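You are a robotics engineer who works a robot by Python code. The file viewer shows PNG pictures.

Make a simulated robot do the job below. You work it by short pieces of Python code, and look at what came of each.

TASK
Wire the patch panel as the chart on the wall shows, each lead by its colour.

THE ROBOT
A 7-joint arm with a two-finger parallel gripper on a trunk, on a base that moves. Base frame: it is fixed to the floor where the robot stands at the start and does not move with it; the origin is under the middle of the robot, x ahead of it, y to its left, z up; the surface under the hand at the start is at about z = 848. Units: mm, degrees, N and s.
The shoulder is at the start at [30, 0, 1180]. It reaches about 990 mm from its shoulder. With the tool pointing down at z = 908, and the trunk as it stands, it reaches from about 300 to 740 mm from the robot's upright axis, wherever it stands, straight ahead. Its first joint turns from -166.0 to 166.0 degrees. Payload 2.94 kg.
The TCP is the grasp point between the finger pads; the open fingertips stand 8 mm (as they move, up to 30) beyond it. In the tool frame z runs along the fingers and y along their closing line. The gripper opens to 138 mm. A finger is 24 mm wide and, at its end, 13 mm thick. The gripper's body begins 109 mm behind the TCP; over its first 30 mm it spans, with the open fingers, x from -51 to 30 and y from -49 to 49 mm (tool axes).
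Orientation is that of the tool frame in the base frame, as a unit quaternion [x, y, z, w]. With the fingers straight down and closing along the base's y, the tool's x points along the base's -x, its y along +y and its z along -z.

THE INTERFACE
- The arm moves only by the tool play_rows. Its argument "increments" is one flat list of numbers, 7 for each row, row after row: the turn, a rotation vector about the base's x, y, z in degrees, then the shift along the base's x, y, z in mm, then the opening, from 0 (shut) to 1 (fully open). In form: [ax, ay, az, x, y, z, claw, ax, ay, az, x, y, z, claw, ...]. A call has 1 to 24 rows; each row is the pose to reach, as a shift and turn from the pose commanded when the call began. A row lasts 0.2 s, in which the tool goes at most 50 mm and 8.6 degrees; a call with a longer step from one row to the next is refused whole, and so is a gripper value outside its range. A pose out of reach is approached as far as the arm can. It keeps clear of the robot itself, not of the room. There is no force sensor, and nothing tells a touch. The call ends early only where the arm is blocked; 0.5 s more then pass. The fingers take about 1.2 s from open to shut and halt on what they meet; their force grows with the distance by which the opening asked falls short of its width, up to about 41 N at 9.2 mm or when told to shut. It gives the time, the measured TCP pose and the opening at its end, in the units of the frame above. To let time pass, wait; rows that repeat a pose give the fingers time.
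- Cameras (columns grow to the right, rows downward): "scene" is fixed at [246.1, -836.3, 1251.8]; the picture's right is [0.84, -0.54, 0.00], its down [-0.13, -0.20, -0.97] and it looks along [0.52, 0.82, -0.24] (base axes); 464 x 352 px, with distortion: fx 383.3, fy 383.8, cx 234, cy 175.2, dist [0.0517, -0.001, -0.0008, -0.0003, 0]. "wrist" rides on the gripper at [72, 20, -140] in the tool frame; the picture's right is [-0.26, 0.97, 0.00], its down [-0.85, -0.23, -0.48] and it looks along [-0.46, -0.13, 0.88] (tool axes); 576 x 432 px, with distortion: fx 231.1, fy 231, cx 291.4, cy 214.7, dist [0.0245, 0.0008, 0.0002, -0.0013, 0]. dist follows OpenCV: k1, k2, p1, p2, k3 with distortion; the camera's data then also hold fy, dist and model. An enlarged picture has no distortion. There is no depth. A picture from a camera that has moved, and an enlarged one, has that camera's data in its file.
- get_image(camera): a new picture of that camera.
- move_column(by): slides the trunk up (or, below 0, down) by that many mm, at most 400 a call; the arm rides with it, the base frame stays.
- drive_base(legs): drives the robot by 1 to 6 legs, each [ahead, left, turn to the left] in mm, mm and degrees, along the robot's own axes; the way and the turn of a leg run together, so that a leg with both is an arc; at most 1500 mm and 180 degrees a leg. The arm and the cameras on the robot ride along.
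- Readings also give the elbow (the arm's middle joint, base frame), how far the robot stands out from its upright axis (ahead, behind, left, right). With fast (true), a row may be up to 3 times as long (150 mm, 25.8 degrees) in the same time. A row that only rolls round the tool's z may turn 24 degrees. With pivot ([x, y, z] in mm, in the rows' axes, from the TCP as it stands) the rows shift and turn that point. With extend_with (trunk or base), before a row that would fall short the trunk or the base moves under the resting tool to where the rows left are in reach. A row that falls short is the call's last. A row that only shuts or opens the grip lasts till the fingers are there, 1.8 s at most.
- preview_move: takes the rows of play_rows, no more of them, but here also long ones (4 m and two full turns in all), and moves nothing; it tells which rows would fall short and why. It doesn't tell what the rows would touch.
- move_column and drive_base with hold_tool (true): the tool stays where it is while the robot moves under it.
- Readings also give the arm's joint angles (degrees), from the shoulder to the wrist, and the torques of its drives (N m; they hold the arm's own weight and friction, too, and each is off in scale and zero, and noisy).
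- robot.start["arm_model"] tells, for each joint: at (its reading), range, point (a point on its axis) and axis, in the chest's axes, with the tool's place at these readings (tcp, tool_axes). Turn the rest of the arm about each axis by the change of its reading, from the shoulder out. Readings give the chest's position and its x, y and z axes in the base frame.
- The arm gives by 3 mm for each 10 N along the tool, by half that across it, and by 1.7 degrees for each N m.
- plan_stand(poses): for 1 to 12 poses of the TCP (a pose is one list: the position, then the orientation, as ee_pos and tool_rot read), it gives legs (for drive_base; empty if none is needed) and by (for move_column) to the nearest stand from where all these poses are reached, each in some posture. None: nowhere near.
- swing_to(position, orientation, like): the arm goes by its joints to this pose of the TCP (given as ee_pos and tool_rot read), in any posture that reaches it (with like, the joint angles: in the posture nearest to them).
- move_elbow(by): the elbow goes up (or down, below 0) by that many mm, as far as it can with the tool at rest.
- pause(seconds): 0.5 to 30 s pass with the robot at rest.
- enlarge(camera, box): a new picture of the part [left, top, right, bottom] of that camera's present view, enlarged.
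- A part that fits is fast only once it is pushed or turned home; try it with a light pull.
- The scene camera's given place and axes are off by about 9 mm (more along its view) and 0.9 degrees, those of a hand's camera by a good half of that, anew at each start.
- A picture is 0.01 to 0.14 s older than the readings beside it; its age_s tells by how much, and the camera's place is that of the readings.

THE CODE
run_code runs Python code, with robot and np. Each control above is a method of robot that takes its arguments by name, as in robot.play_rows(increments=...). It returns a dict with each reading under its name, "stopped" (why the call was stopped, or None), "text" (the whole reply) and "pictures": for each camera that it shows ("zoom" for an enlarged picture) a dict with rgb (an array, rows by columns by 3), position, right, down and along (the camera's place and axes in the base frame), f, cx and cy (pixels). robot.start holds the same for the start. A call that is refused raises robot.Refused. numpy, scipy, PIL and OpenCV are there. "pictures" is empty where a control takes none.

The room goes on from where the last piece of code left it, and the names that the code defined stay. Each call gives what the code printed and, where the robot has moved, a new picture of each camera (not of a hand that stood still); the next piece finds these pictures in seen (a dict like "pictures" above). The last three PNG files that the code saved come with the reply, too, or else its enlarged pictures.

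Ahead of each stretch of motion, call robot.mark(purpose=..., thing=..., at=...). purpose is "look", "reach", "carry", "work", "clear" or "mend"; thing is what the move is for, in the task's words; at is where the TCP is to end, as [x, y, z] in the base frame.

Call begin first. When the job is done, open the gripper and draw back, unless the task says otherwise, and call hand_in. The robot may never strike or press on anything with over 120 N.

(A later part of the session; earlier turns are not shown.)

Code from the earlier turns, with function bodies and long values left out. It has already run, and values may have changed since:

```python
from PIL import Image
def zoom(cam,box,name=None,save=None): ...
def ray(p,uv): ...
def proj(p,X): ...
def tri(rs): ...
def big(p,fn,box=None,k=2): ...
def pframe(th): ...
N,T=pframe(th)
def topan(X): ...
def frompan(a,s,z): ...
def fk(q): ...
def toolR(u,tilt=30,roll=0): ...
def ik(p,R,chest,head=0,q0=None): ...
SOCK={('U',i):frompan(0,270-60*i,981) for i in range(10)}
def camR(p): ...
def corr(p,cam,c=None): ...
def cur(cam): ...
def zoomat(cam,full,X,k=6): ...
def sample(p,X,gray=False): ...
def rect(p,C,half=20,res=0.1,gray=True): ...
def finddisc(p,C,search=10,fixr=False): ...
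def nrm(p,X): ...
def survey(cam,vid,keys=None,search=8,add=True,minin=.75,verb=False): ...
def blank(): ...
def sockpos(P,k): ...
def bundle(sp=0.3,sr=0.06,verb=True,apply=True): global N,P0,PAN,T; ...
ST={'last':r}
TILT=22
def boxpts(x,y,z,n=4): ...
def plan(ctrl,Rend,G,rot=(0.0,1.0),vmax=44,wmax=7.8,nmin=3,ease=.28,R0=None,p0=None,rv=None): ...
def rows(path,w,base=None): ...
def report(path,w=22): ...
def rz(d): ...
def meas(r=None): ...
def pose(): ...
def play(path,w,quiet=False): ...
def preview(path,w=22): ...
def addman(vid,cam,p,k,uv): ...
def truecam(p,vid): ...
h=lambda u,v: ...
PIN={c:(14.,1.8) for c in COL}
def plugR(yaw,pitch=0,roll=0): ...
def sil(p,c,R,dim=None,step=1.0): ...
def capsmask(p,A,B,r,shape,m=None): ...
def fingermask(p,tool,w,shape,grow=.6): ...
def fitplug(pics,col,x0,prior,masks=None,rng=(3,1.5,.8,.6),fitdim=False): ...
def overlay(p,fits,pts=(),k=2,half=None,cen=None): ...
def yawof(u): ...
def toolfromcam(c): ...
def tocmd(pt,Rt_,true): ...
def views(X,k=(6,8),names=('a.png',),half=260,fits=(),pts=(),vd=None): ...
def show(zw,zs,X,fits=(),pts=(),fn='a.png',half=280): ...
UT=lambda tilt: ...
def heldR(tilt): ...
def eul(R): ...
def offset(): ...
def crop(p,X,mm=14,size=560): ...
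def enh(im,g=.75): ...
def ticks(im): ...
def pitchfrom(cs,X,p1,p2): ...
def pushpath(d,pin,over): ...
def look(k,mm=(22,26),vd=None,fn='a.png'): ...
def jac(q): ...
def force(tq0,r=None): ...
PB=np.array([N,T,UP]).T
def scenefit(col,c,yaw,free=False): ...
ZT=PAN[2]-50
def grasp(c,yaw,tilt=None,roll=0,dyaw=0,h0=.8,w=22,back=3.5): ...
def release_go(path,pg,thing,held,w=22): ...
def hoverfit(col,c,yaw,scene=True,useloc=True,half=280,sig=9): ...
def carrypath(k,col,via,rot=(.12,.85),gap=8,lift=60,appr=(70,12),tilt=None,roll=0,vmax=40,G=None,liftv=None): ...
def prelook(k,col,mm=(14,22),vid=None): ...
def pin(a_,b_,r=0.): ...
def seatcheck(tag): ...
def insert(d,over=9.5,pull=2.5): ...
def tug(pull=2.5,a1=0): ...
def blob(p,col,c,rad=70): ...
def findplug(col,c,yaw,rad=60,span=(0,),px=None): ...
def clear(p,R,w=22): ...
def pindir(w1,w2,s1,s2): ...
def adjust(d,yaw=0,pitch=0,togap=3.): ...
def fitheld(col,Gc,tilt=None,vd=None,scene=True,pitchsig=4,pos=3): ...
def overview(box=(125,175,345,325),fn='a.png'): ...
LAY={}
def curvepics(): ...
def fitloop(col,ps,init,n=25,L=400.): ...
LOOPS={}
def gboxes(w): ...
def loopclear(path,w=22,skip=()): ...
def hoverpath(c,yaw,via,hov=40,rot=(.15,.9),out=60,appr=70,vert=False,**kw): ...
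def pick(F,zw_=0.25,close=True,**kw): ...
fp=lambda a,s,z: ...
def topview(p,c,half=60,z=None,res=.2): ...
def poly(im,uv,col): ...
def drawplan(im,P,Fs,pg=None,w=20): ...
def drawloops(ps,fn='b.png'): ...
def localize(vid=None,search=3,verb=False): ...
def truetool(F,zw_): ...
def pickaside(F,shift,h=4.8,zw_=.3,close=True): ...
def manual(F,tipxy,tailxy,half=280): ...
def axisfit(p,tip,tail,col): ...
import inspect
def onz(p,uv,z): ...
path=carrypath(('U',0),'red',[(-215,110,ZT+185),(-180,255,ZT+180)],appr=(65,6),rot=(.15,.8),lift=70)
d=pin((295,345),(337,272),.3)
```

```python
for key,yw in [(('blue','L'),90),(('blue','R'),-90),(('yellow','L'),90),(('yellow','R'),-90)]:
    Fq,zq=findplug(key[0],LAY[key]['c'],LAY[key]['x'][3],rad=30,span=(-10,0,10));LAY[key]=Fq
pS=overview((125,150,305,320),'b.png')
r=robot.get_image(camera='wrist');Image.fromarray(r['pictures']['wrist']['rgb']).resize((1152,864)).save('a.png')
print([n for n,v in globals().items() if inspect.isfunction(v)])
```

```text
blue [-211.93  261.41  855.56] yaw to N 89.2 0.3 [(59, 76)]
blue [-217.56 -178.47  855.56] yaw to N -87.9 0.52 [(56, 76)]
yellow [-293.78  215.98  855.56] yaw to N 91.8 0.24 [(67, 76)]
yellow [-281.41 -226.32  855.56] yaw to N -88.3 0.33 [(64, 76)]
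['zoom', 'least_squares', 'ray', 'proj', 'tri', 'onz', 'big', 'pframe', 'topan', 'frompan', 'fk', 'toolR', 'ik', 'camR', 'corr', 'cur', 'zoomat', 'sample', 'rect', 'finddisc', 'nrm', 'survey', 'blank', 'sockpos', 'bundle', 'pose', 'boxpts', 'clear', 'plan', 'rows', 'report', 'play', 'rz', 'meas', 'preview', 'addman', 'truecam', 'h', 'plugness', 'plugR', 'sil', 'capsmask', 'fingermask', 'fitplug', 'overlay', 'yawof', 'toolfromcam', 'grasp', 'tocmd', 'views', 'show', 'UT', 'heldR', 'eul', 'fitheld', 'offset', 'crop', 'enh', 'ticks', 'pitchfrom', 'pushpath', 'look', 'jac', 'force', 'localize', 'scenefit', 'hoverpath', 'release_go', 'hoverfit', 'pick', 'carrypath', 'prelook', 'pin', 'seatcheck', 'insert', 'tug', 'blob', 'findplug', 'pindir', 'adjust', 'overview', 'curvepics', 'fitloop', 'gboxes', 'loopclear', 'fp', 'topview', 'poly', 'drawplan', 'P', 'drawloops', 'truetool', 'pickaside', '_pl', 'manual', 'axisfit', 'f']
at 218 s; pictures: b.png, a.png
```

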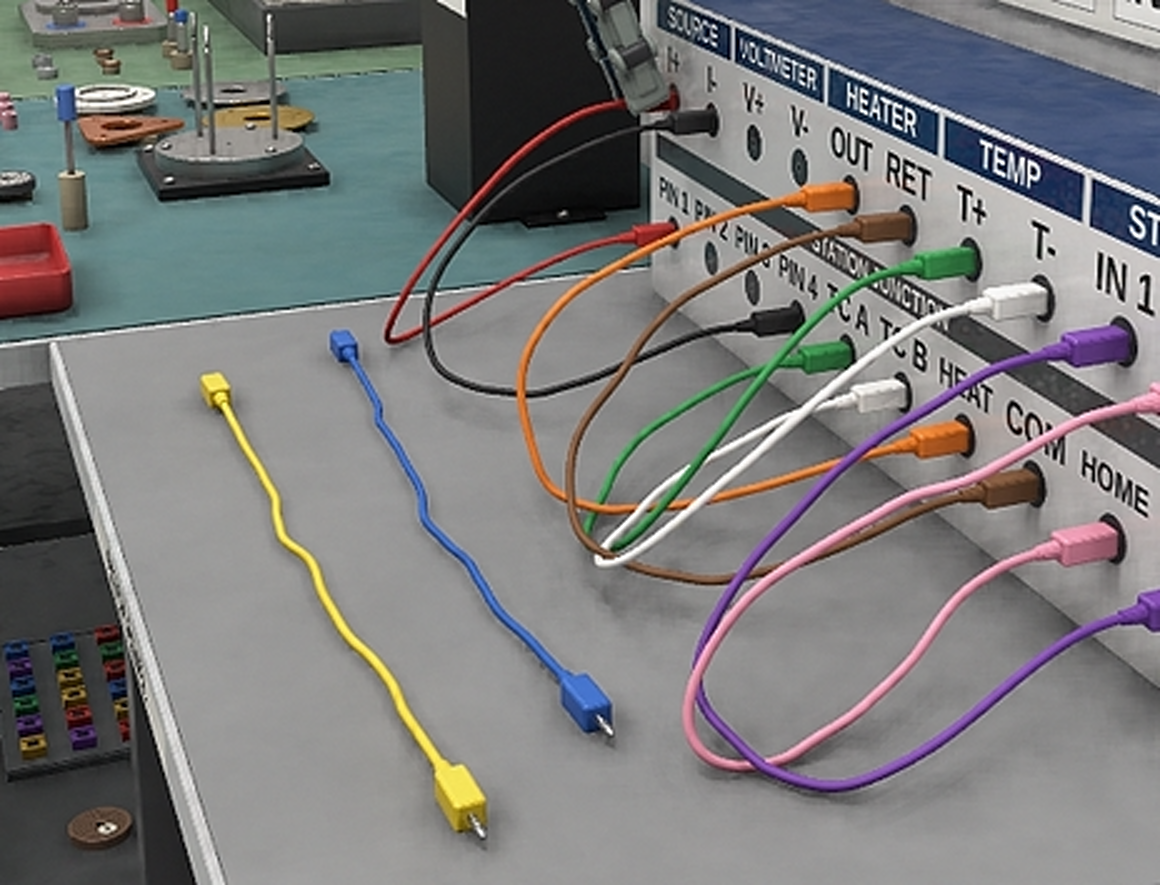

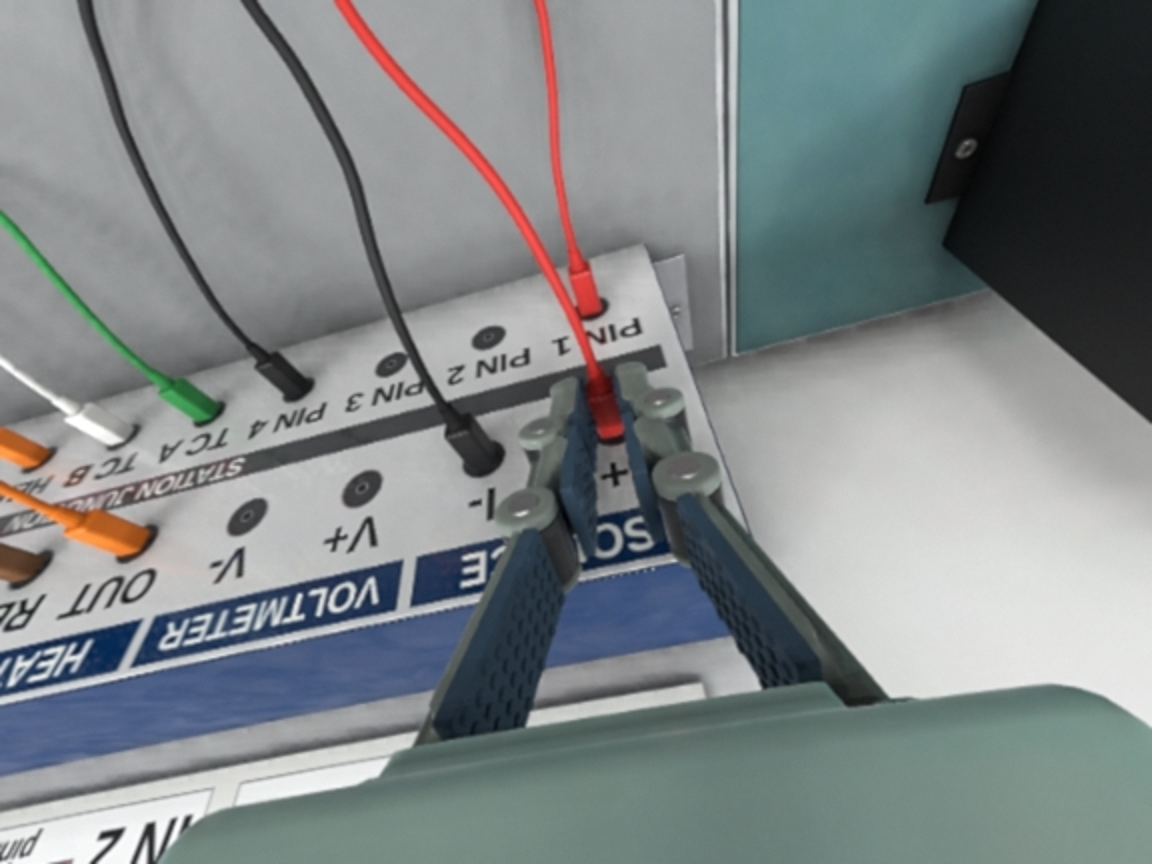

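```python
z=zoom('scene',[185,185,245,245]);big(z,'a.png')
pw=r['pictures']['wrist'];print({k:v for k,v in pw.items() if k!='rgb'})
```

```text
{'position': array([ 743.5,  214.4, 1111.9]), 'right': array([0.41, 0.91, 0.1 ]), 'down': array([ 0.55, -0.34,  0.77]), 'along': array([ 0.73, -0.26, -0.64]), 'f': 231.1, 'cx': 291.4, 'cy': 214.7, 'fy': 231.0, 'dist': array([ 0.02,  0.  ,  0.  , -0.  ,  0.  ]), 'model': 'radial', 'age_s': 0.073}
at 218 s; pictures: a.png
```

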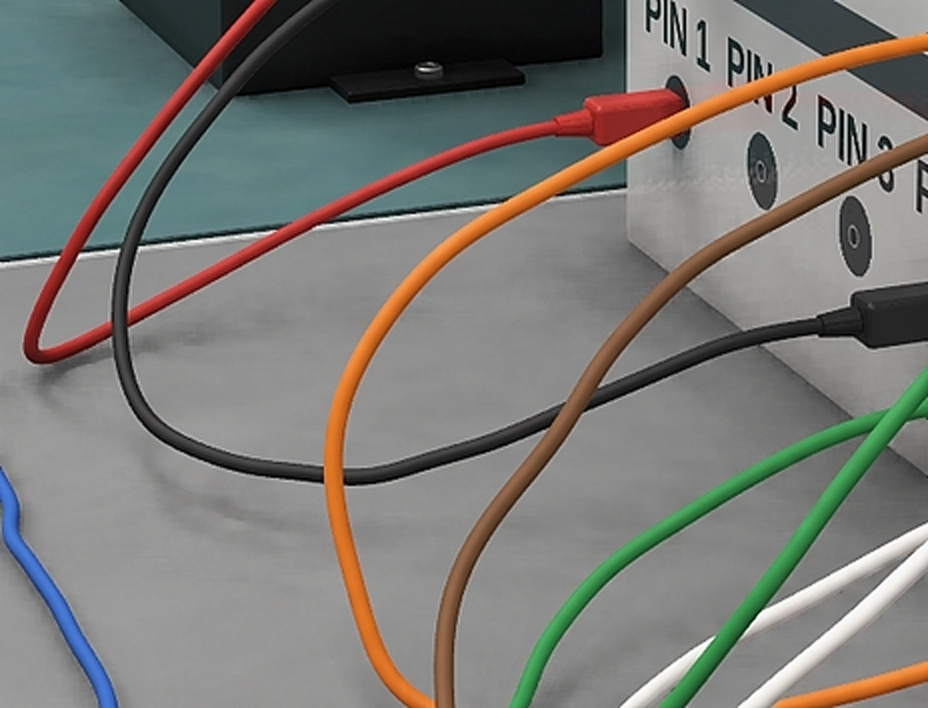

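```python
ps=curvepics()
Xr=fitloop('red',ps,[(-110,268,25),(-170,255,8),(-185,235,40),(-140,245,100)])
print([(topan(x)-[0,0,ZT]).round(0).tolist() for x in Xr]);LOOPS['red']=Xr
drawloops(ps)
pg,Rg=grasp(LAY[('blue','L')]['c'],LAY[('blue','L')]['x'][3],w=20);loopclear([(pg,Rg)],20)
pg,Rg=grasp(LAY[('blue','R')]['c'],LAY[('blue','R')]['x'][3],w=20);loopclear([(pg,Rg)],20)
print(topan(onz(corr(z,'scene'),h(40,382),ZT)))
```

```text
localized with 12 d [-0.87  0.45  0.19  0.    0.06 -0.01] rms 0.35
[[-36.0, 270.0, 50.0], [-52.0, 271.0, 47.0], [-68.0, 274.0, 43.0], [-84.0, 276.0, 37.0], [-99.0, 279.0, 30.0], [-114.0, 281.0, 23.0], [-129.0, 281.0, 17.0], [-145.0, 278.0, 11.0], [-160.0, 273.0, 7.0], [-174.0, 265.0, 6.0], [-185.0, 254.0, 11.0], [-189.0, 243.0, 21.0], [-187.0, 234.0, 34.0], [-181.0, 229.0, 48.0], [-171.0, 228.0, 62.0], [-160.0, 229.0, 74.0], [-149.0, 233.0, 86.0], [-137.0, 238.0, 97.0], [-125.0, 245.0, 106.0], [-112.0, 252.0, 113.0], [-98.0, 259.0, 120.0], [-84.0, 264.0, 127.0], [-68.0, 267.0, 131.0], [-52.0, 269.0, 134.0], [-36.0, 270.0, 135.0]]
loops {'green': (152, 0, 'cam'), 'orange': (93, 0, 'cam'), 'white': (190, 0, 'cam'), 'brown': (148, 0, 'cam'), 'purple': (301, 0, 'cam'), 'pink': (347, 0, 'cam'), 'black': (13, 0, 'fing'), 'red': (-5, 0, 'fing')}
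loops {'green': (52, 0, 'body'), 'orange': (57, 0, 'cam'), 'white': (21, 0, 'fing'), 'brown': (36, 0, 'fing'), 'purple': (28, 0, 'fing'), 'pink': (61, 0, 'tip'), 'black': (167, 0, 'cam'), 'red': (248, 0, 'cam')}
[-184.66  257.32  849.56]
at 218 s; pictures: b.png
```

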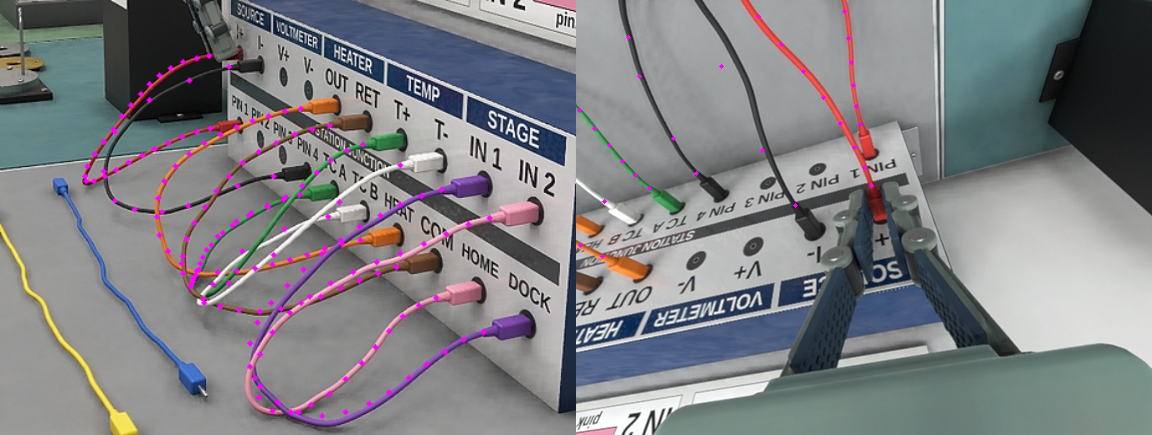

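```python
F=LAY[('blue','L')];c=F['c'];yaw=F['x'][3]
path,pg=hoverpath(c,yaw,[(-170,272,ZT+200),(-250,245,ZT+150)],rot=(.1,.85),appr=45,out=45,hov=36,w=19)
preview(path,19)
for i,(p_,R_) in enumerate(path[-6:]): loopclear([(p_,R_)],19,skip=('green','orange','white','brown','purple','pink'))
```

```text
16 rows; clearance (panel,table): {'body': [94.0, 156.0], 'wrist': [164.0, 216.0], 'cam': [160.0, 152.0], 'fing': [14.0, 33.0]}
[[-26.0, 272.0, 142.0], [-48.0, 272.0, 163.0], [-76.0, 271.0, 176.0], [-99.0, 271.0, 181.0], [-119.0, 270.0, 184.0], [-138.0, 268.0, 185.0], [-156.0, 267.0, 185.0], [-174.0, 265.0, 183.0], [-191.0, 261.0, 178.0], [-207.0, 257.0, 170.0], [-221.0, 252.0, 158.0], [-227.0, 245.0, 138.0], [-225.0, 240.0, 114.0], [-217.0, 238.0, 78.0], [-212.0, 245.0, 48.0], [-211.0, 248.0, 38.0]]
loops {'green': (169, 13, 'cam'), 'orange': (98, 13, 'cam'), 'white': (197, 13, 'cam'), 'brown': (149, 13, 'cam'), 'purple': (300, 13, 'cam'), 'pink': (343, 12, 'cam'), 'black': (14, 13, 'fing'), 'red': (0, 13, 'tip')}
loops {'green': (152, 0, 'cam'), 'orange': (93, 0, 'cam'), 'white': (190, 0, 'cam'), 'brown': (148, 0, 'cam'), 'purple': (301, 0, 'cam'), 'pink': (347, 0, 'cam'), 'black': (13, 0, 'fing'), 'red': (-5, 0, 'fing')}
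every row is in reach
loops {'black': (83, 0, 'tip'), 'red': (85, 0, 'tip')}
loops {'black': (71, 0, 'tip'), 'red': (74, 0, 'tip')}
loops {'black': (52, 0, 'tip'), 'red': (54, 0, 'tip')}
loops {'black': (28, 0, 'fing'), 'red': (24, 0, 'tip')}
loops {'black': (15, 0, 'fing'), 'red': (4, 0, 'tip')}
loops {'black': (14, 0, 'fing'), 'red': (0, 0, 'tip')}
at 218 s; pictures: scene, wrist
```

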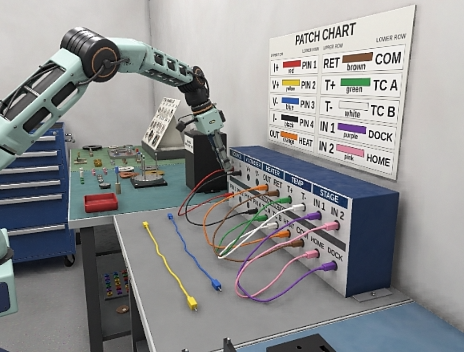

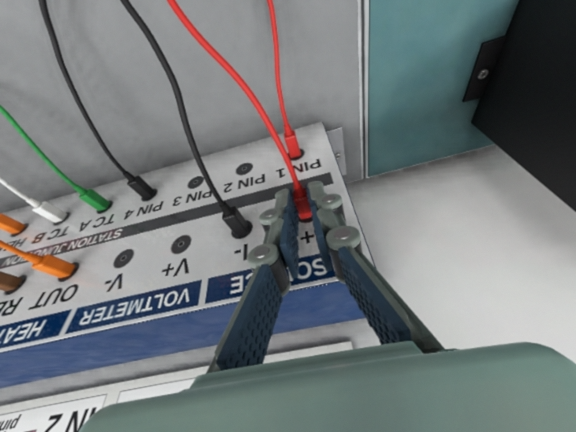

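```python
path,pg=hoverpath(c,yaw,[(-170,272,ZT+200),(-245,262,ZT+150)],rot=(.1,.85),appr=45,out=45,hov=42,w=19,vert=True)
release_go(path,pg,'blue lead, left plug','red plug in I+',w=19)
F=hoverfit('blue',c,yaw)
```

```text
16 rows; clearance (panel,table): {'body': [94.0, 164.0], 'wrist': [164.0, 225.0], 'cam': [160.0, 160.0], 'fing': [14.0, 42.0]}
[[-25.0, 272.0, 142.0], [-48.0, 272.0, 163.0], [-74.0, 272.0, 175.0], [-95.0, 271.0, 181.0], [-114.0, 271.0, 184.0], [-132.0, 271.0, 185.0], [-149.0, 270.0, 185.0], [-166.0, 270.0, 184.0], [-183.0, 269.0, 180.0], [-199.0, 267.0, 174.0], [-214.0, 266.0, 163.0], [-224.0, 264.0, 146.0], [-223.0, 263.0, 122.0], [-216.0, 262.0, 88.0], [-212.0, 262.0, 57.0], [-211.0, 262.0, 46.0]]
loops {'green': (181, 13, 'cam'), 'orange': (112, 13, 'cam'), 'white': (212, 13, 'cam'), 'brown': (163, 13, 'cam'), 'purple': (315, 13, 'cam'), 'pink': (359, 13, 'cam'), 'black': (26, 13, 'fing'), 'red': (11, 13, 'fing')}
loops {'green': (152, 0, 'cam'), 'orange': (93, 0, 'cam'), 'white': (190, 0, 'cam'), 'brown': (148, 0, 'cam'), 'purple': (301, 0, 'cam'), 'pink': (347, 0, 'cam'), 'black': (13, 0, 'fing'), 'red': (-5, 0, 'fing')}
t 221.9 err [ 0.12 -1.47  1.13] [0.12 0.09 0.19] w 18.7 q [37.3, 42.2, 64.2, 104.1, -24.8, 46.0, -47.4] chest z 1060.4
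localized with 3 d [ 0.21  1.93 -0.26  0.04  0.02  0.04] rms 0.24
blue wrist [-211.85  261.01  855.56] yaw 88.8 [(68, 76)] 0.51 free z -3.4
  both [-211.85  261.23  855.38] [(68, 76), (58, 76)] 0.43
  tool-cmd [-1.76 -1.31  0.59] [0.18 0.1  0.27]
at 222 s; pictures: scene, wrist, a.png
```

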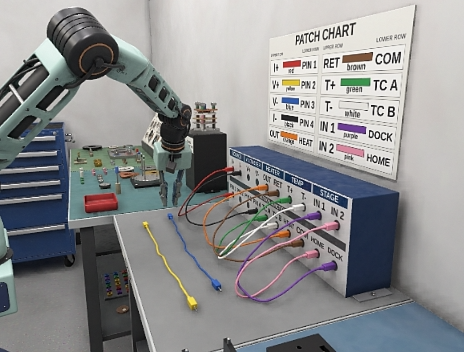

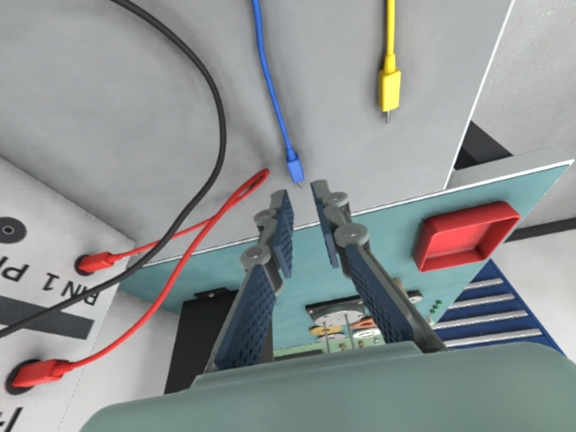

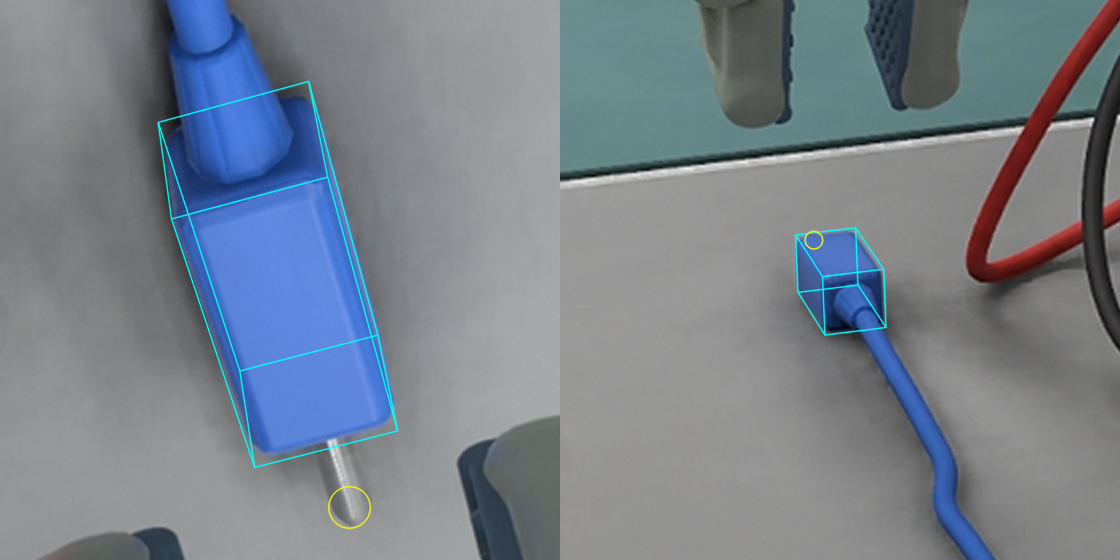

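```python
r=pick(F,zw_=.7,w=19)
vd=localize();Fh,zw2,zs2=fitheld('blue',ST['G'],vd=vd,pitchsig=4);show(zw2,zs2,Fh['c'],[Fh])
OFFI=np.array([-.5,-1.5,1.8])
path=carrypath(('L',2),'blue',[(-262,200,ZT+115),(-215,140,ZT+125)],appr=(70,14),rot=(.15,.78),liftv=(-12,-5,55))
loopclear(path[1:],12);preview(path,0)
```

```text
4 rows; clearance (panel,table): {'body': [163.0, 123.0], 'wrist': [168.0, 183.0], 'cam': [209.0, 119.0], 'fing': [177.0, 0.0]}
dz 0.12 G [-1.77 -0.   29.96]
t 223.6 err [ 0.3  -1.38  1.12] [-0.06 -0.16  0.24] w 12.0 q [34.6, 44.6, 59.6, 106.2, -27.7, 40.3, -46.1] chest z 1060.4
localized with 1 d [-0.27  1.3   0.36  0.03 -0.02  0.07] rms 0.12
held blue G [-1.61  0.63 30.08] rot [-0.02  0.03 -0.01] [(20, 76), (3, 76)] 0.17
17 rows; clearance (panel,table): {'body': [41.0, 133.0], 'wrist': [93.0, 193.0], 'cam': [155.0, 128.0], 'fing': [25.0, 10.0]}
[[-213.0, 262.0, 15.0], [-221.0, 255.0, 43.0], [-233.0, 238.0, 73.0], [-240.0, 222.0, 90.0], [-244.0, 206.0, 102.0], [-243.0, 191.0, 111.0], [-237.0, 176.0, 116.0], [-225.0, 164.0, 116.0], [-210.0, 157.0, 113.0], [-195.0, 153.0, 107.0], [-179.0, 151.0, 100.0], [-161.0, 150.0, 92.0], [-140.0, 149.0, 83.0], [-110.0, 150.0, 71.0], [-73.0, 151.0, 58.0], [-44.0, 152.0, 50.0], [-35.0, 152.0, 48.0]]
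loops {'green': (92, 15, 'fing'), 'orange': (86, 15, 'body'), 'white': (152, 15, 'fing'), 'brown': (136, 15, 'body'), 'purple': (306, 15, 'body'), 'pink': (331, 15, 'fing'), 'black': (26, 14, 'fing'), 'red': (14, 0, 'tip')}
every row is in reach
at 224 s; pictures: scene, wrist, a.png
```

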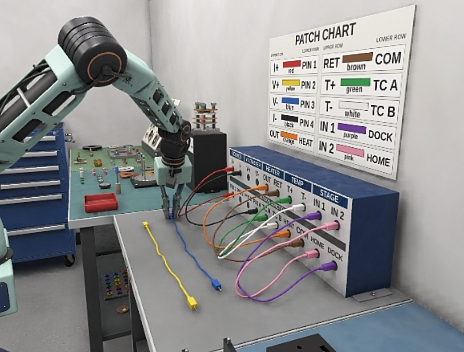

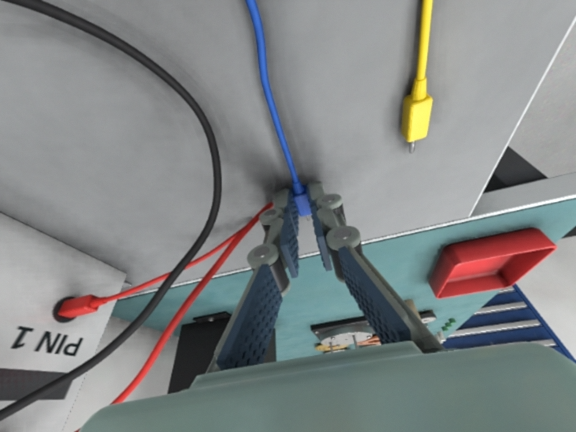

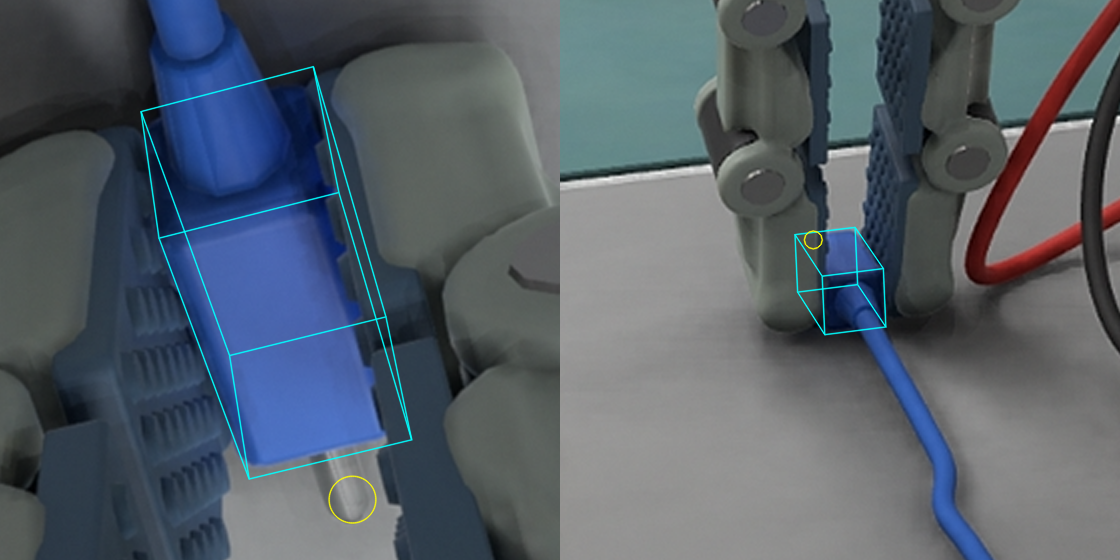

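```python
robot.mark(purpose='carry',thing='blue lead to PIN 3',at=path[-1][0].tolist())
play(path,0);prelook(('L',2),'blue')
```

```text
t 227.4 err [-0.97 -0.22 -0.87] [-0.25  0.03  0.02] w 12.0 q [15.5, 37.3, 32.6, 90.1, -40.4, 42.0, 44.9] chest z 1060.7
localized with 13 d [-0.21 -1.36  1.39  0.   -0.   -0.15] rms 0.31
held blue G [-1.4   2.23 29.94] rot [-0.05  0.08 -0.  ] [(23, 76), (0, 76)] 0.78
apex by body fit [-9.37  2.68 -1.22] px [[338. 280.]] [[297. 281.]]
tool-cmd [-0.92 -0.98  0.65] [-0.17 -0.03  0.06]
at 227 s; pictures: scene, wrist, a.png
```

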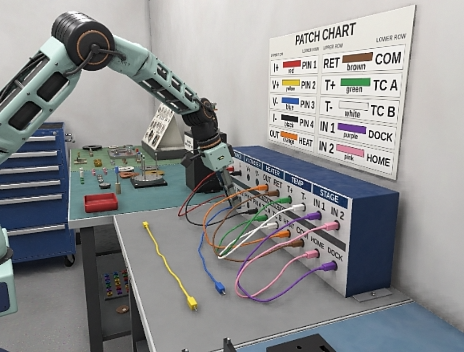

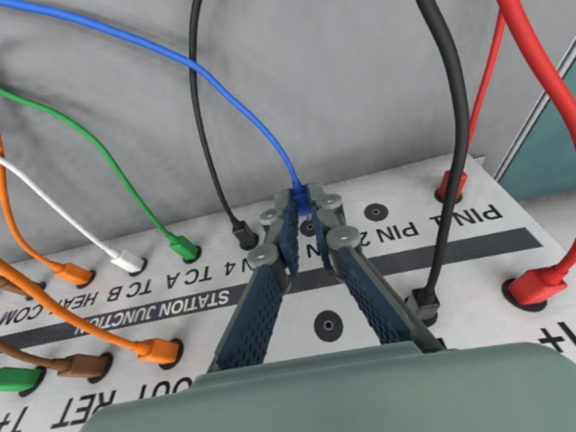

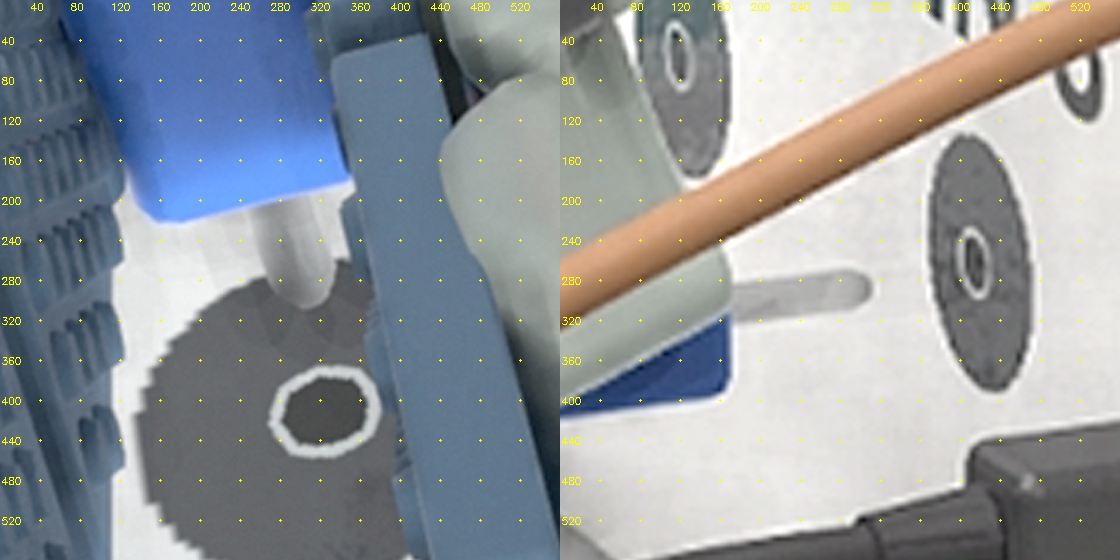

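```python
d=pin((309,301),(310,286),.3)
if abs(d[1])<2.5 and abs(d[2])<2.5: insert(d)
```

```text
apex-socket [-8.57  0.96 -0.98] miss 0.21 in tool [-26.81   0.49  39.91]
t 229.3 err [-9.27  1.86  1.25] [0.27 1.16 0.22] w 12.0 q [15.0, 41.5, 32.9, 82.5, -38.9, 46.2, 40.8] chest z 1060.5
localized with 11 d [-0.29  1.61  0.38 -0.07  0.04 -0.09] rms 0.32
held blue G [-1.3   1.94 29.98] rot [-0.19  0.07  0.06] [(11, 76), (0, 76)] 0.32
pressed face by apex [0.19 0.12 0.05] face by body [-0.19  1.51 -0.02] force [13.24 -0.69  0.46]
t 230.0 err [ 2.95 -0.24 -0.05] [ 0.27 -0.13  0.24] w 12.0 q [15.3, 40.0, 32.4, 85.1, -39.6, 43.6, 42.0] chest z 1059.4
localized with 10 d [-0.47  1.25  0.5   0.02  0.09 -0.14] rms 0.31
held blue G [-1.28  2.28 29.97] rot [-0.02  0.09 -0.01] [(13, 76), (0, 76)] 0.61
pulled face by apex [0.17 0.15 0.24] face by body [-0.23  1.87 -0.12] force [-3.51 -1.43  2.41]
HOLDS
at 230 s; pictures: scene, wrist, a.png
```

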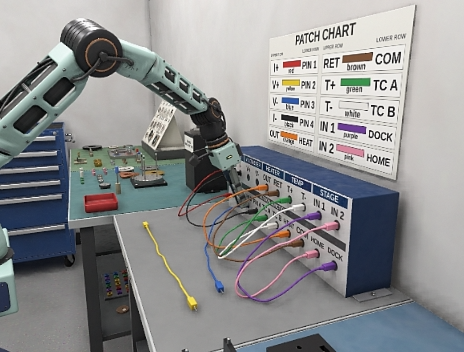

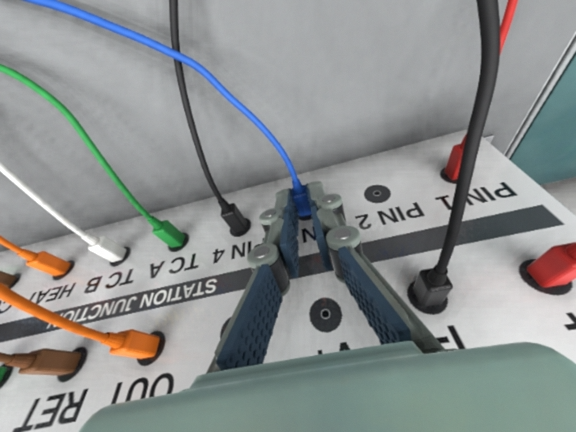

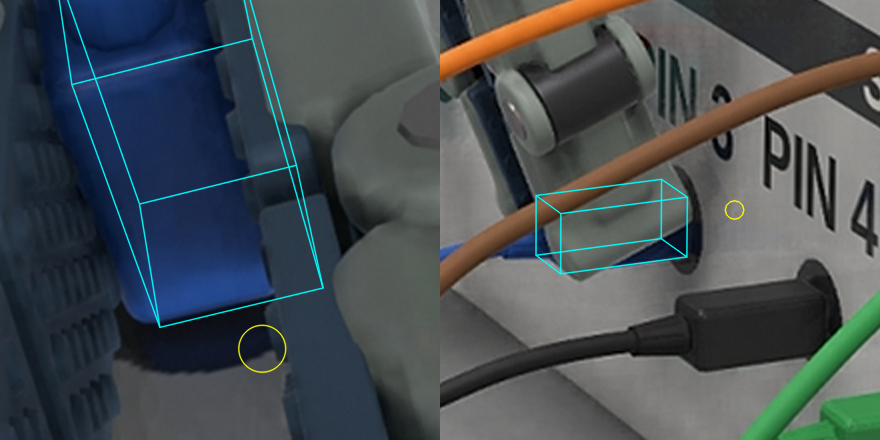

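```python
pS=overview((125,150,305,320),'b.png')
Fq,zq=findplug('blue',LAY[('blue','R')]['c'],LAY[('blue','R')]['x'][3],rad=50,span=(-15,0,15));LAY[('blue','R')]=Fq
Fq,zq=findplug('yellow',LAY[('yellow','L')]['c'],LAY[('yellow','L')]['x'][3],rad=30);LAY[('yellow','L')]=Fq
LOOPS['plugU1']=np.array([fp(a_,210+ds,135+dz) for a_,ds,dz in [(0,-5,-5),(-26,-5,-5),(-26,-5,5),(0,-5,5)]])
LOOPS['blue']=np.array([fp(*x) for x in [(0,150,54),(-26,150,54),(-50,148,49),(-90,125,42),(-130,85,35),(-170,45,25),(-200,0,10),(-210,-80,2)]])
LOOPS['U3guess']=np.array([fp(*x) for x in [(0,90,139),(-26,90,139),(-60,90,132),(-100,88,118),(-150,80,85),(-180,80,40)]])
G=np.array([-1.7,0,30.])
for roll in(-40,-35,-30,30,35,40):
    Ri=toolR(N,TILT,roll);p_=SOCK[('L',1)]-N*13-Ri@G
    print(roll,'tool z in panel',(Ri[:,2]@PB).round(2),{k:np.round(v).tolist() for k,v in clear(p_,Ri,12).items()});loopclear([(p_,Ri),(p_-N*22,Ri)],12,skip=('white','purple','pink','brown','green'));loopclear([(p_,Ri)],19,skip=('white','purple','pink','brown','green'))
```

```text
blue [-214.23 -186.98  855.56] yaw to N -94.8 0.5 [(56, 76)]
yellow [-293.77  216.03  855.56] yaw to N 91.8 0.25 [(67, 76)]
-40 tool z in panel [ 0.37 -0.6  -0.71] {'body': [19.0, 109.0], 'wrist': [65.0, 158.0], 'cam': [133.0, 116.0], 'fing': [3.0, 34.0]}
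loops {'orange': (176, 1, 'fing'), 'black': (17, 1, 'fing'), 'red': (-17, 0, 'fing'), 'plugU1': (22, 0, 'fing'), 'blue': (40, 0, 'tip'), 'U3guess': (117, 1, 'fing')}
loops {'orange': (173, 0, 'fing'), 'black': (17, 0, 'fing'), 'red': (-17, 0, 'fing'), 'plugU1': (18, 0, 'fing'), 'blue': (38, 0, 'tip'), 'U3guess': (116, 0, 'fing')}
-35 tool z in panel [ 0.37 -0.53 -0.76] {'body': [19.0, 119.0], 'wrist': [70.0, 170.0], 'cam': [133.0, 124.0], 'fing': [3.0, 35.0]}
loops {'orange': (173, 0, 'fing'), 'black': (11, 1, 'fing'), 'red': (-17, 0, 'fing'), 'plugU1': (17, 0, 'fing'), 'blue': (39, 0, 'tip'), 'U3guess': (115, 1, 'fing')}
loops {'orange': (170, 0, 'fing'), 'black': (11, 0, 'fing'), 'red': (-17, 0, 'fing'), 'plugU1': (14, 0, 'fing'), 'blue': (37, 0, 'tip'), 'U3guess': (114, 0, 'fing')}
-30 tool z in panel [ 0.37 -0.46 -0.8 ] {'body': [19.0, 128.0], 'wrist': [67.0, 182.0], 'cam': [133.0, 132.0], 'fing': [3.0, 36.0]}
loops {'orange': (171, 1, 'fing'), 'black': (6, 1, 'fing'), 'red': (-17, 0, 'fing'), 'plugU1': (12, 0, 'fing'), 'blue': (39, 0, 'tip'), 'U3guess': (113, 1, 'fing')}
loops {'orange': (167, 0, 'fing'), 'black': (5, 0, 'fing'), 'red': (-17, 0, 'fing'), 'plugU1': (8, 0, 'fing'), 'blue': (36, 0, 'tip'), 'U3guess': (111, 0, 'fing')}
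30 tool z in panel [ 0.37  0.46 -0.8 ] {'body': [19.0, 128.0], 'wrist': [53.0, 182.0], 'cam': [133.0, 146.0], 'fing': [3.0, 36.0]}
loops {'orange': (64, 0, 'body'), 'black': (6, 1, 'fing'), 'red': (40, 1, 'tip'), 'plugU1': (4, 0, 'fing'), 'blue': (18, 0, 'fing'), 'U3guess': (11, 0, 'body')}
loops {'orange': (64, 0, 'body'), 'black': (4, 0, 'fing'), 'red': (38, 0, 'tip'), 'plugU1': (1, 0, 'fing'), 'blue': (14, 0, 'fing'), 'U3guess': (11, 0, 'body')}
35 tool z in panel [ 0.37  0.53 -0.76] {'body': [19.0, 119.0], 'wrist': [52.0, 170.0], 'cam': [133.0, 140.0], 'fing': [3.0, 35.0]}
loops {'orange': (49, 0, 'body'), 'black': (11, 1, 'fing'), 'red': (41, 1, 'tip'), 'plugU1': (9, 0, 'fing'), 'blue': (15, 0, 'fing'), 'U3guess': (-1, 0, 'body')}
loops {'orange': (49, 0, 'body'), 'black': (10, 0, 'fing'), 'red': (39, 0, 'tip'), 'plugU1': (6, 0, 'fing'), 'blue': (11, 0, 'fing'), 'U3guess': (-1, 0, 'body')}
40 tool z in panel [ 0.37  0.6  -0.71] {'body': [19.0, 109.0], 'wrist': [52.0, 158.0], 'cam': [133.0, 134.0], 'fing': [3.0, 34.0]}
loops {'orange': (34, 0, 'body'), 'black': (17, 1, 'fing'), 'red': (42, 1, 'tip'), 'plugU1': (15, 0, 'fing'), 'blue': (11, 0, 'fing'), 'U3guess': (-10, 0, 'body')}
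loops {'orange': (34, 0, 'body'), 'black': (16, 0, 'fing'), 'red': (40, 0, 'tip'), 'plugU1': (11, 0, 'fing'), 'blue': (8, 0, 'fing'), 'U3guess': (-10, 0, 'body')}
at 230 s; pictures: b.png
```

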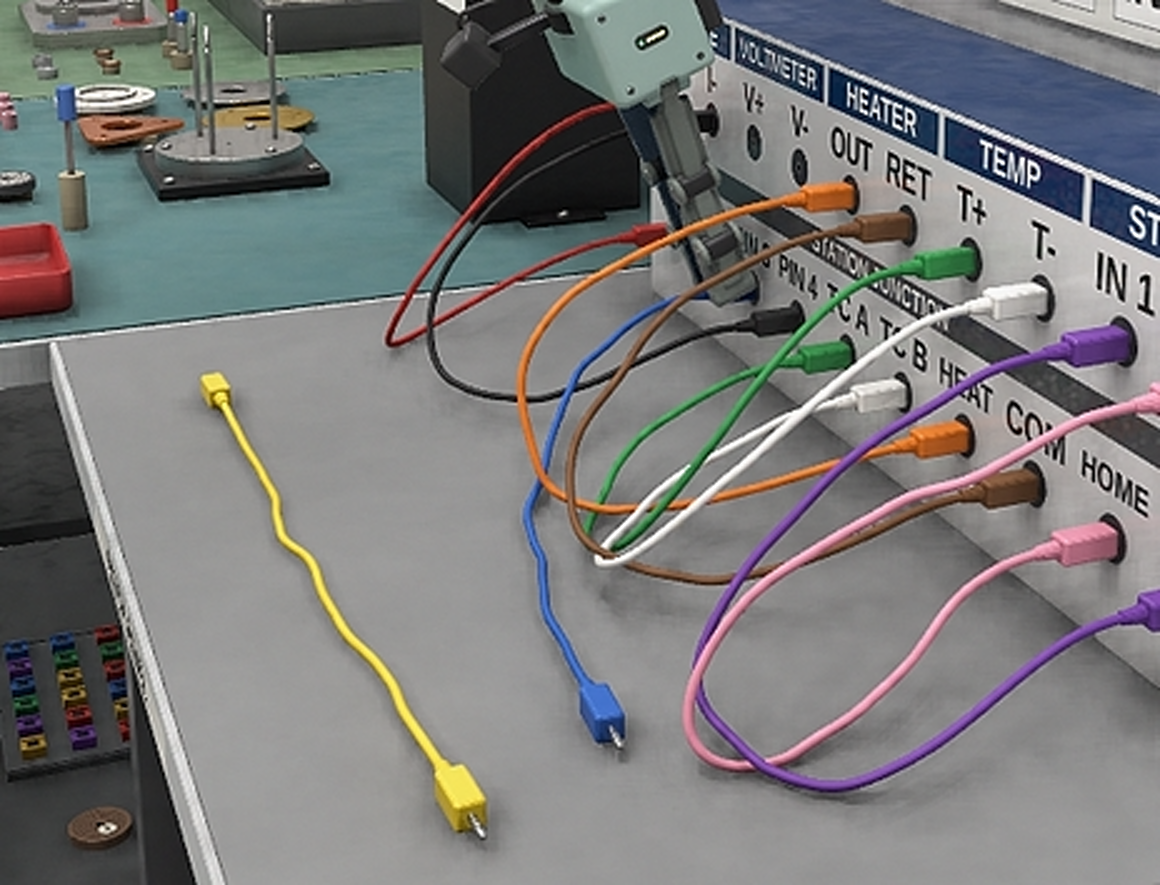

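```python
del LOOPS['U3guess']
F=LAY[('yellow','L')];c=F['c'];yaw=F['x'][3]
path,pg=hoverpath(c,yaw,[(-140,145,ZT+125),(-265,160,ZT+125)],rot=(.25,.9),appr=45,out=45,hov=38,w=20)
loopclear(path,20);preview(path,20)
Ri=toolR(N,TILT,38);p_=SOCK[('L',1)]-N*13-Ri@G
preview(plan([fp(-150,160,90),p_+Ri@G+N*10],Ri,G));blank()
```

```text
17 rows; clearance (panel,table): {'body': [26.0, 158.0], 'wrist': [90.0, 218.0], 'cam': [140.0, 153.0], 'fing': [10.0, 35.0]}
[[-21.0, 151.0, 58.0], [-43.0, 150.0, 82.0], [-80.0, 149.0, 102.0], [-110.0, 149.0, 111.0], [-131.0, 149.0, 116.0], [-149.0, 149.0, 119.0], [-166.0, 150.0, 121.0], [-182.0, 152.0, 122.0], [-197.0, 153.0, 123.0], [-213.0, 155.0, 122.0], [-228.0, 158.0, 120.0], [-244.0, 162.0, 117.0], [-260.0, 167.0, 110.0], [-275.0, 175.0, 98.0], [-287.0, 186.0, 77.0], [-292.0, 198.0, 49.0], [-293.0, 202.0, 40.0]]
loops {'green': (109, 0, 'tip'), 'orange': (84, 0, 'fing'), 'white': (166, 0, 'tip'), 'brown': (136, 1, 'fing'), 'purple': (284, 12, 'cam'), 'pink': (317, 12, 'cam'), 'black': (26, 0, 'fing'), 'red': (66, 0, 'fing'), 'plugU1': (51, 0, 'fing'), 'blue': (53, 0, 'tip')}
loops {'green': (183, 0, 'cam'), 'orange': (122, 0, 'cam'), 'white': (200, 0, 'cam'), 'brown': (161, 0, 'cam'), 'purple': (284, 0, 'cam'), 'pink': (319, 0, 'cam'), 'black': (74, 0, 'fing'), 'red': (72, 0, 'fing'), 'plugU1': (214, 0, 'body'), 'blue': (143, 0, 'cam')}
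loops {'green': (90, 0, 'fing'), 'orange': (84, 1, 'fing'), 'white': (148, 0, 'fing'), 'brown': (136, 3, 'fing'), 'purple': (284, 14, 'cam'), 'pink': (317, 14, 'cam'), 'black': (23, 0, 'fing'), 'red': (66, 2, 'fing'), 'plugU1': (19, 0, 'fing'), 'blue': (-1, 0, 'tip')}
every row is in reach
every row is in reach
at 230 s; pictures: scene, wrist, n.png
```

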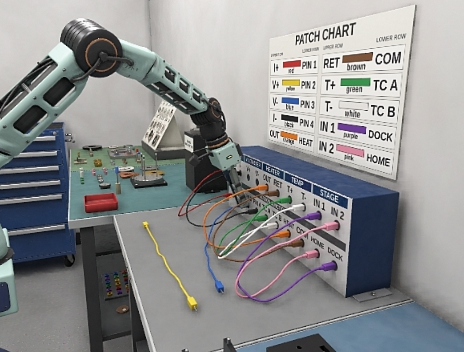

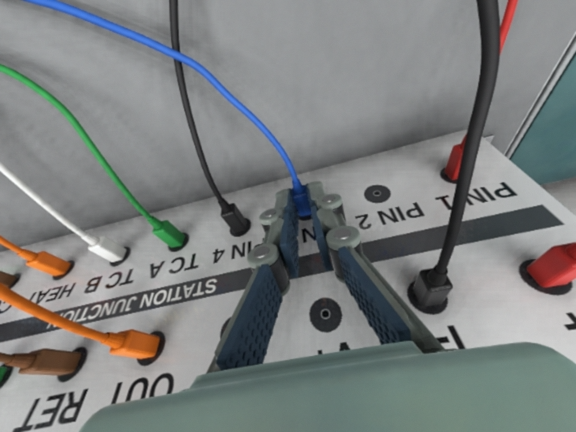

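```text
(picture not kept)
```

```python
release_go(path,pg,'yellow lead, left plug','blue plug in PIN 3',w=20)
F=hoverfit('yellow',c,yaw)
```

```text
t 234.6 err [ 0.65 -1.39 -1.  ] [ 0.07 -0.05  0.06] w 19.4 q [55.7, 35.5, 74.2, 122.4, -21.2, 39.8, -53.8] chest z 1059.7
localized with 1 d [ 0.3  -0.33  0.43  0.01 -0.04 -0.04] rms 0.06
yellow wrist [-294.42  214.92  855.56] yaw 91.5 [(68, 76)] 0.29 free z -1.0
  both [-294.4   213.63  856.61] [(68, 76), (68, 76)] 0.45
  tool-cmd [-0.99 -0.88  0.78] [ 0.18 -0.09  0.09]
at 235 s; pictures: scene, wrist, a.png
```

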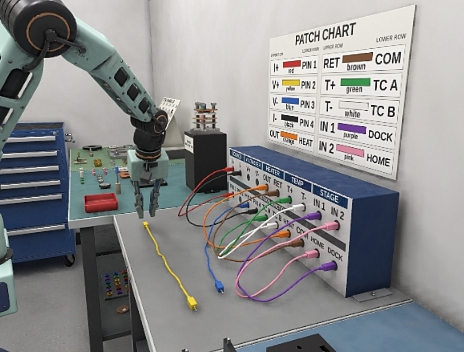

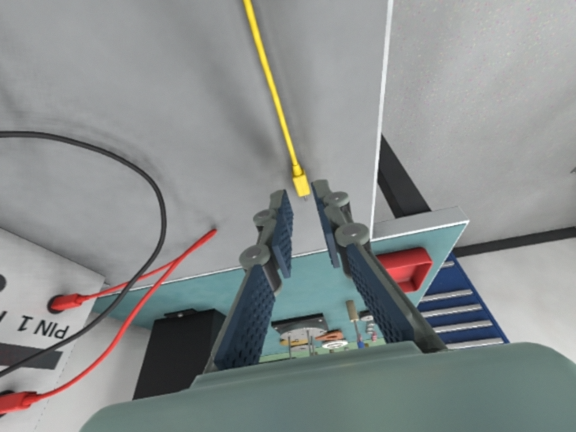

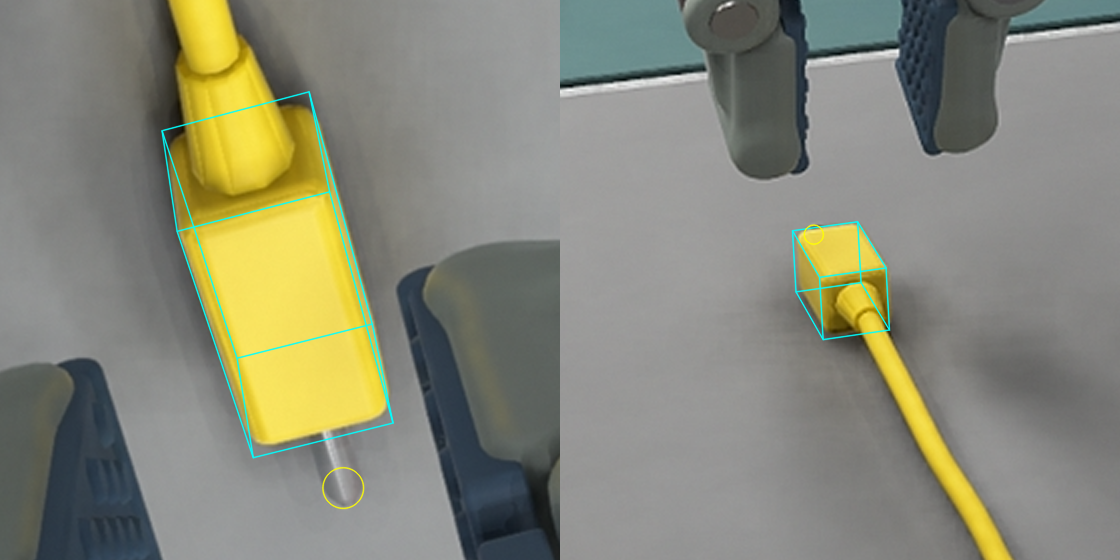

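```python
r=pick(F,zw_=.6,w=20)
vd=localize();Fh,zw2,zs2=fitheld('yellow',ST['G'],vd=vd,pitchsig=4);show(zw2,zs2,Fh['c'],[Fh]);print(PIN['yellow'])
OFFI=np.array([-.5,-1.2,1.2])
path=carrypath(('L',1),'yellow',[(-315,235,ZT+215),(-230,165,ZT+130),(-160,172,ZT+80)],appr=(62,6),rot=(.15,.72),liftv=(0,0,70),roll=38)
loopclear(path[1:],12);preview(path,0)
for p_,R_ in path[-9:]: loopclear([(p_,R_)],12,skip=('white','purple','pink','brown','green'))
```

```text
4 rows; clearance (panel,table): {'body': [242.0, 123.0], 'wrist': [245.0, 183.0], 'cam': [284.0, 119.0], 'fing': [257.0, -0.0]}
dz 0.09 G [-1.77  0.   29.96]
t 236.5 err [-0.05 -1.05 -0.84] [-0.04  0.17 -0.17] w 12.1 q [48.6, 37.2, 67.3, 123.5, -24.3, 34.6, -50.6] chest z 1059.7
localized with 1 d [-0.11  1.02  1.22  0.05 -0.08  0.08] rms 0.16
held yellow G [-1.17  0.6  28.44] rot [ 0.09 -0.03 -0.07] [(18, 76), (6, 76)] 0.28
(14.0, 1.75)
20 rows; clearance (panel,table): {'body': [41.0, 112.0], 'wrist': [74.0, 162.0], 'cam': [155.0, 129.0], 'fing': [25.0, 10.0]}
[[-294.0, 216.0, 15.0], [-295.0, 217.0, 44.0], [-297.0, 219.0, 83.0], [-298.0, 220.0, 113.0], [-299.0, 221.0, 136.0], [-298.0, 220.0, 156.0], [-291.0, 215.0, 172.0], [-278.0, 205.0, 171.0], [-265.0, 196.0, 163.0], [-253.0, 188.0, 154.0], [-241.0, 182.0, 143.0], [-228.0, 176.0, 132.0], [-214.0, 172.0, 120.0], [-196.0, 171.0, 107.0], [-175.0, 174.0, 93.0], [-144.0, 186.0, 76.0], [-110.0, 199.0, 63.0], [-73.0, 208.0, 54.0], [-44.0, 211.0, 50.0], [-35.0, 211.0, 49.0]]
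loops {'green': (98, 18, 'body'), 'orange': (43, 18, 'body'), 'white': (141, 18, 'body'), 'brown': (90, 18, 'body'), 'purple': (253, 15, 'body'), 'pink': (291, 18, 'body'), 'black': (0, 15, 'fing'), 'red': (25, 15, 'fing'), 'plugU1': (23, 18, 'fing'), 'blue': (14, 18, 'fing')}
every row is in reach
loops {'orange': (131, 0, 'fing'), 'black': (77, 0, 'tip'), 'red': (96, 0, 'tip'), 'plugU1': (185, 0, 'tip'), 'blue': (143, 0, 'tip')}
loops {'orange': (115, 0, 'fing'), 'black': (65, 0, 'tip'), 'red': (85, 0, 'tip'), 'plugU1': (175, 0, 'tip'), 'blue': (125, 0, 'tip')}
loops {'orange': (101, 0, 'fing'), 'black': (50, 0, 'tip'), 'red': (68, 0, 'tip'), 'plugU1': (161, 0, 'tip'), 'blue': (105, 0, 'tip')}
loops {'orange': (87, 0, 'body'), 'black': (28, 0, 'tip'), 'red': (50, 0, 'tip'), 'plugU1': (139, 0, 'tip'), 'blue': (86, 0, 'tip')}
loops {'orange': (64, 0, 'body'), 'black': (2, 0, 'tip'), 'red': (25, 0, 'tip'), 'plugU1': (112, 0, 'tip'), 'blue': (64, 0, 'fing')}
loops {'orange': (54, 0, 'body'), 'black': (0, 0, 'fing'), 'red': (25, 0, 'fing'), 'plugU1': (82, 0, 'fing'), 'blue': (43, 0, 'fing')}
loops {'orange': (49, 0, 'body'), 'black': (7, 0, 'fing'), 'red': (37, 0, 'fing'), 'plugU1': (52, 0, 'fing'), 'blue': (26, 0, 'fing')}
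loops {'orange': (44, 0, 'body'), 'black': (12, 0, 'fing'), 'red': (41, 0, 'tip'), 'plugU1': (30, 0, 'fing'), 'blue': (16, 0, 'fing')}
loops {'orange': (43, 0, 'body'), 'black': (14, 0, 'fing'), 'red': (40, 0, 'tip'), 'plugU1': (23, 0, 'fing'), 'blue': (14, 0, 'fing')}
at 237 s; pictures: scene, wrist, a.png
```

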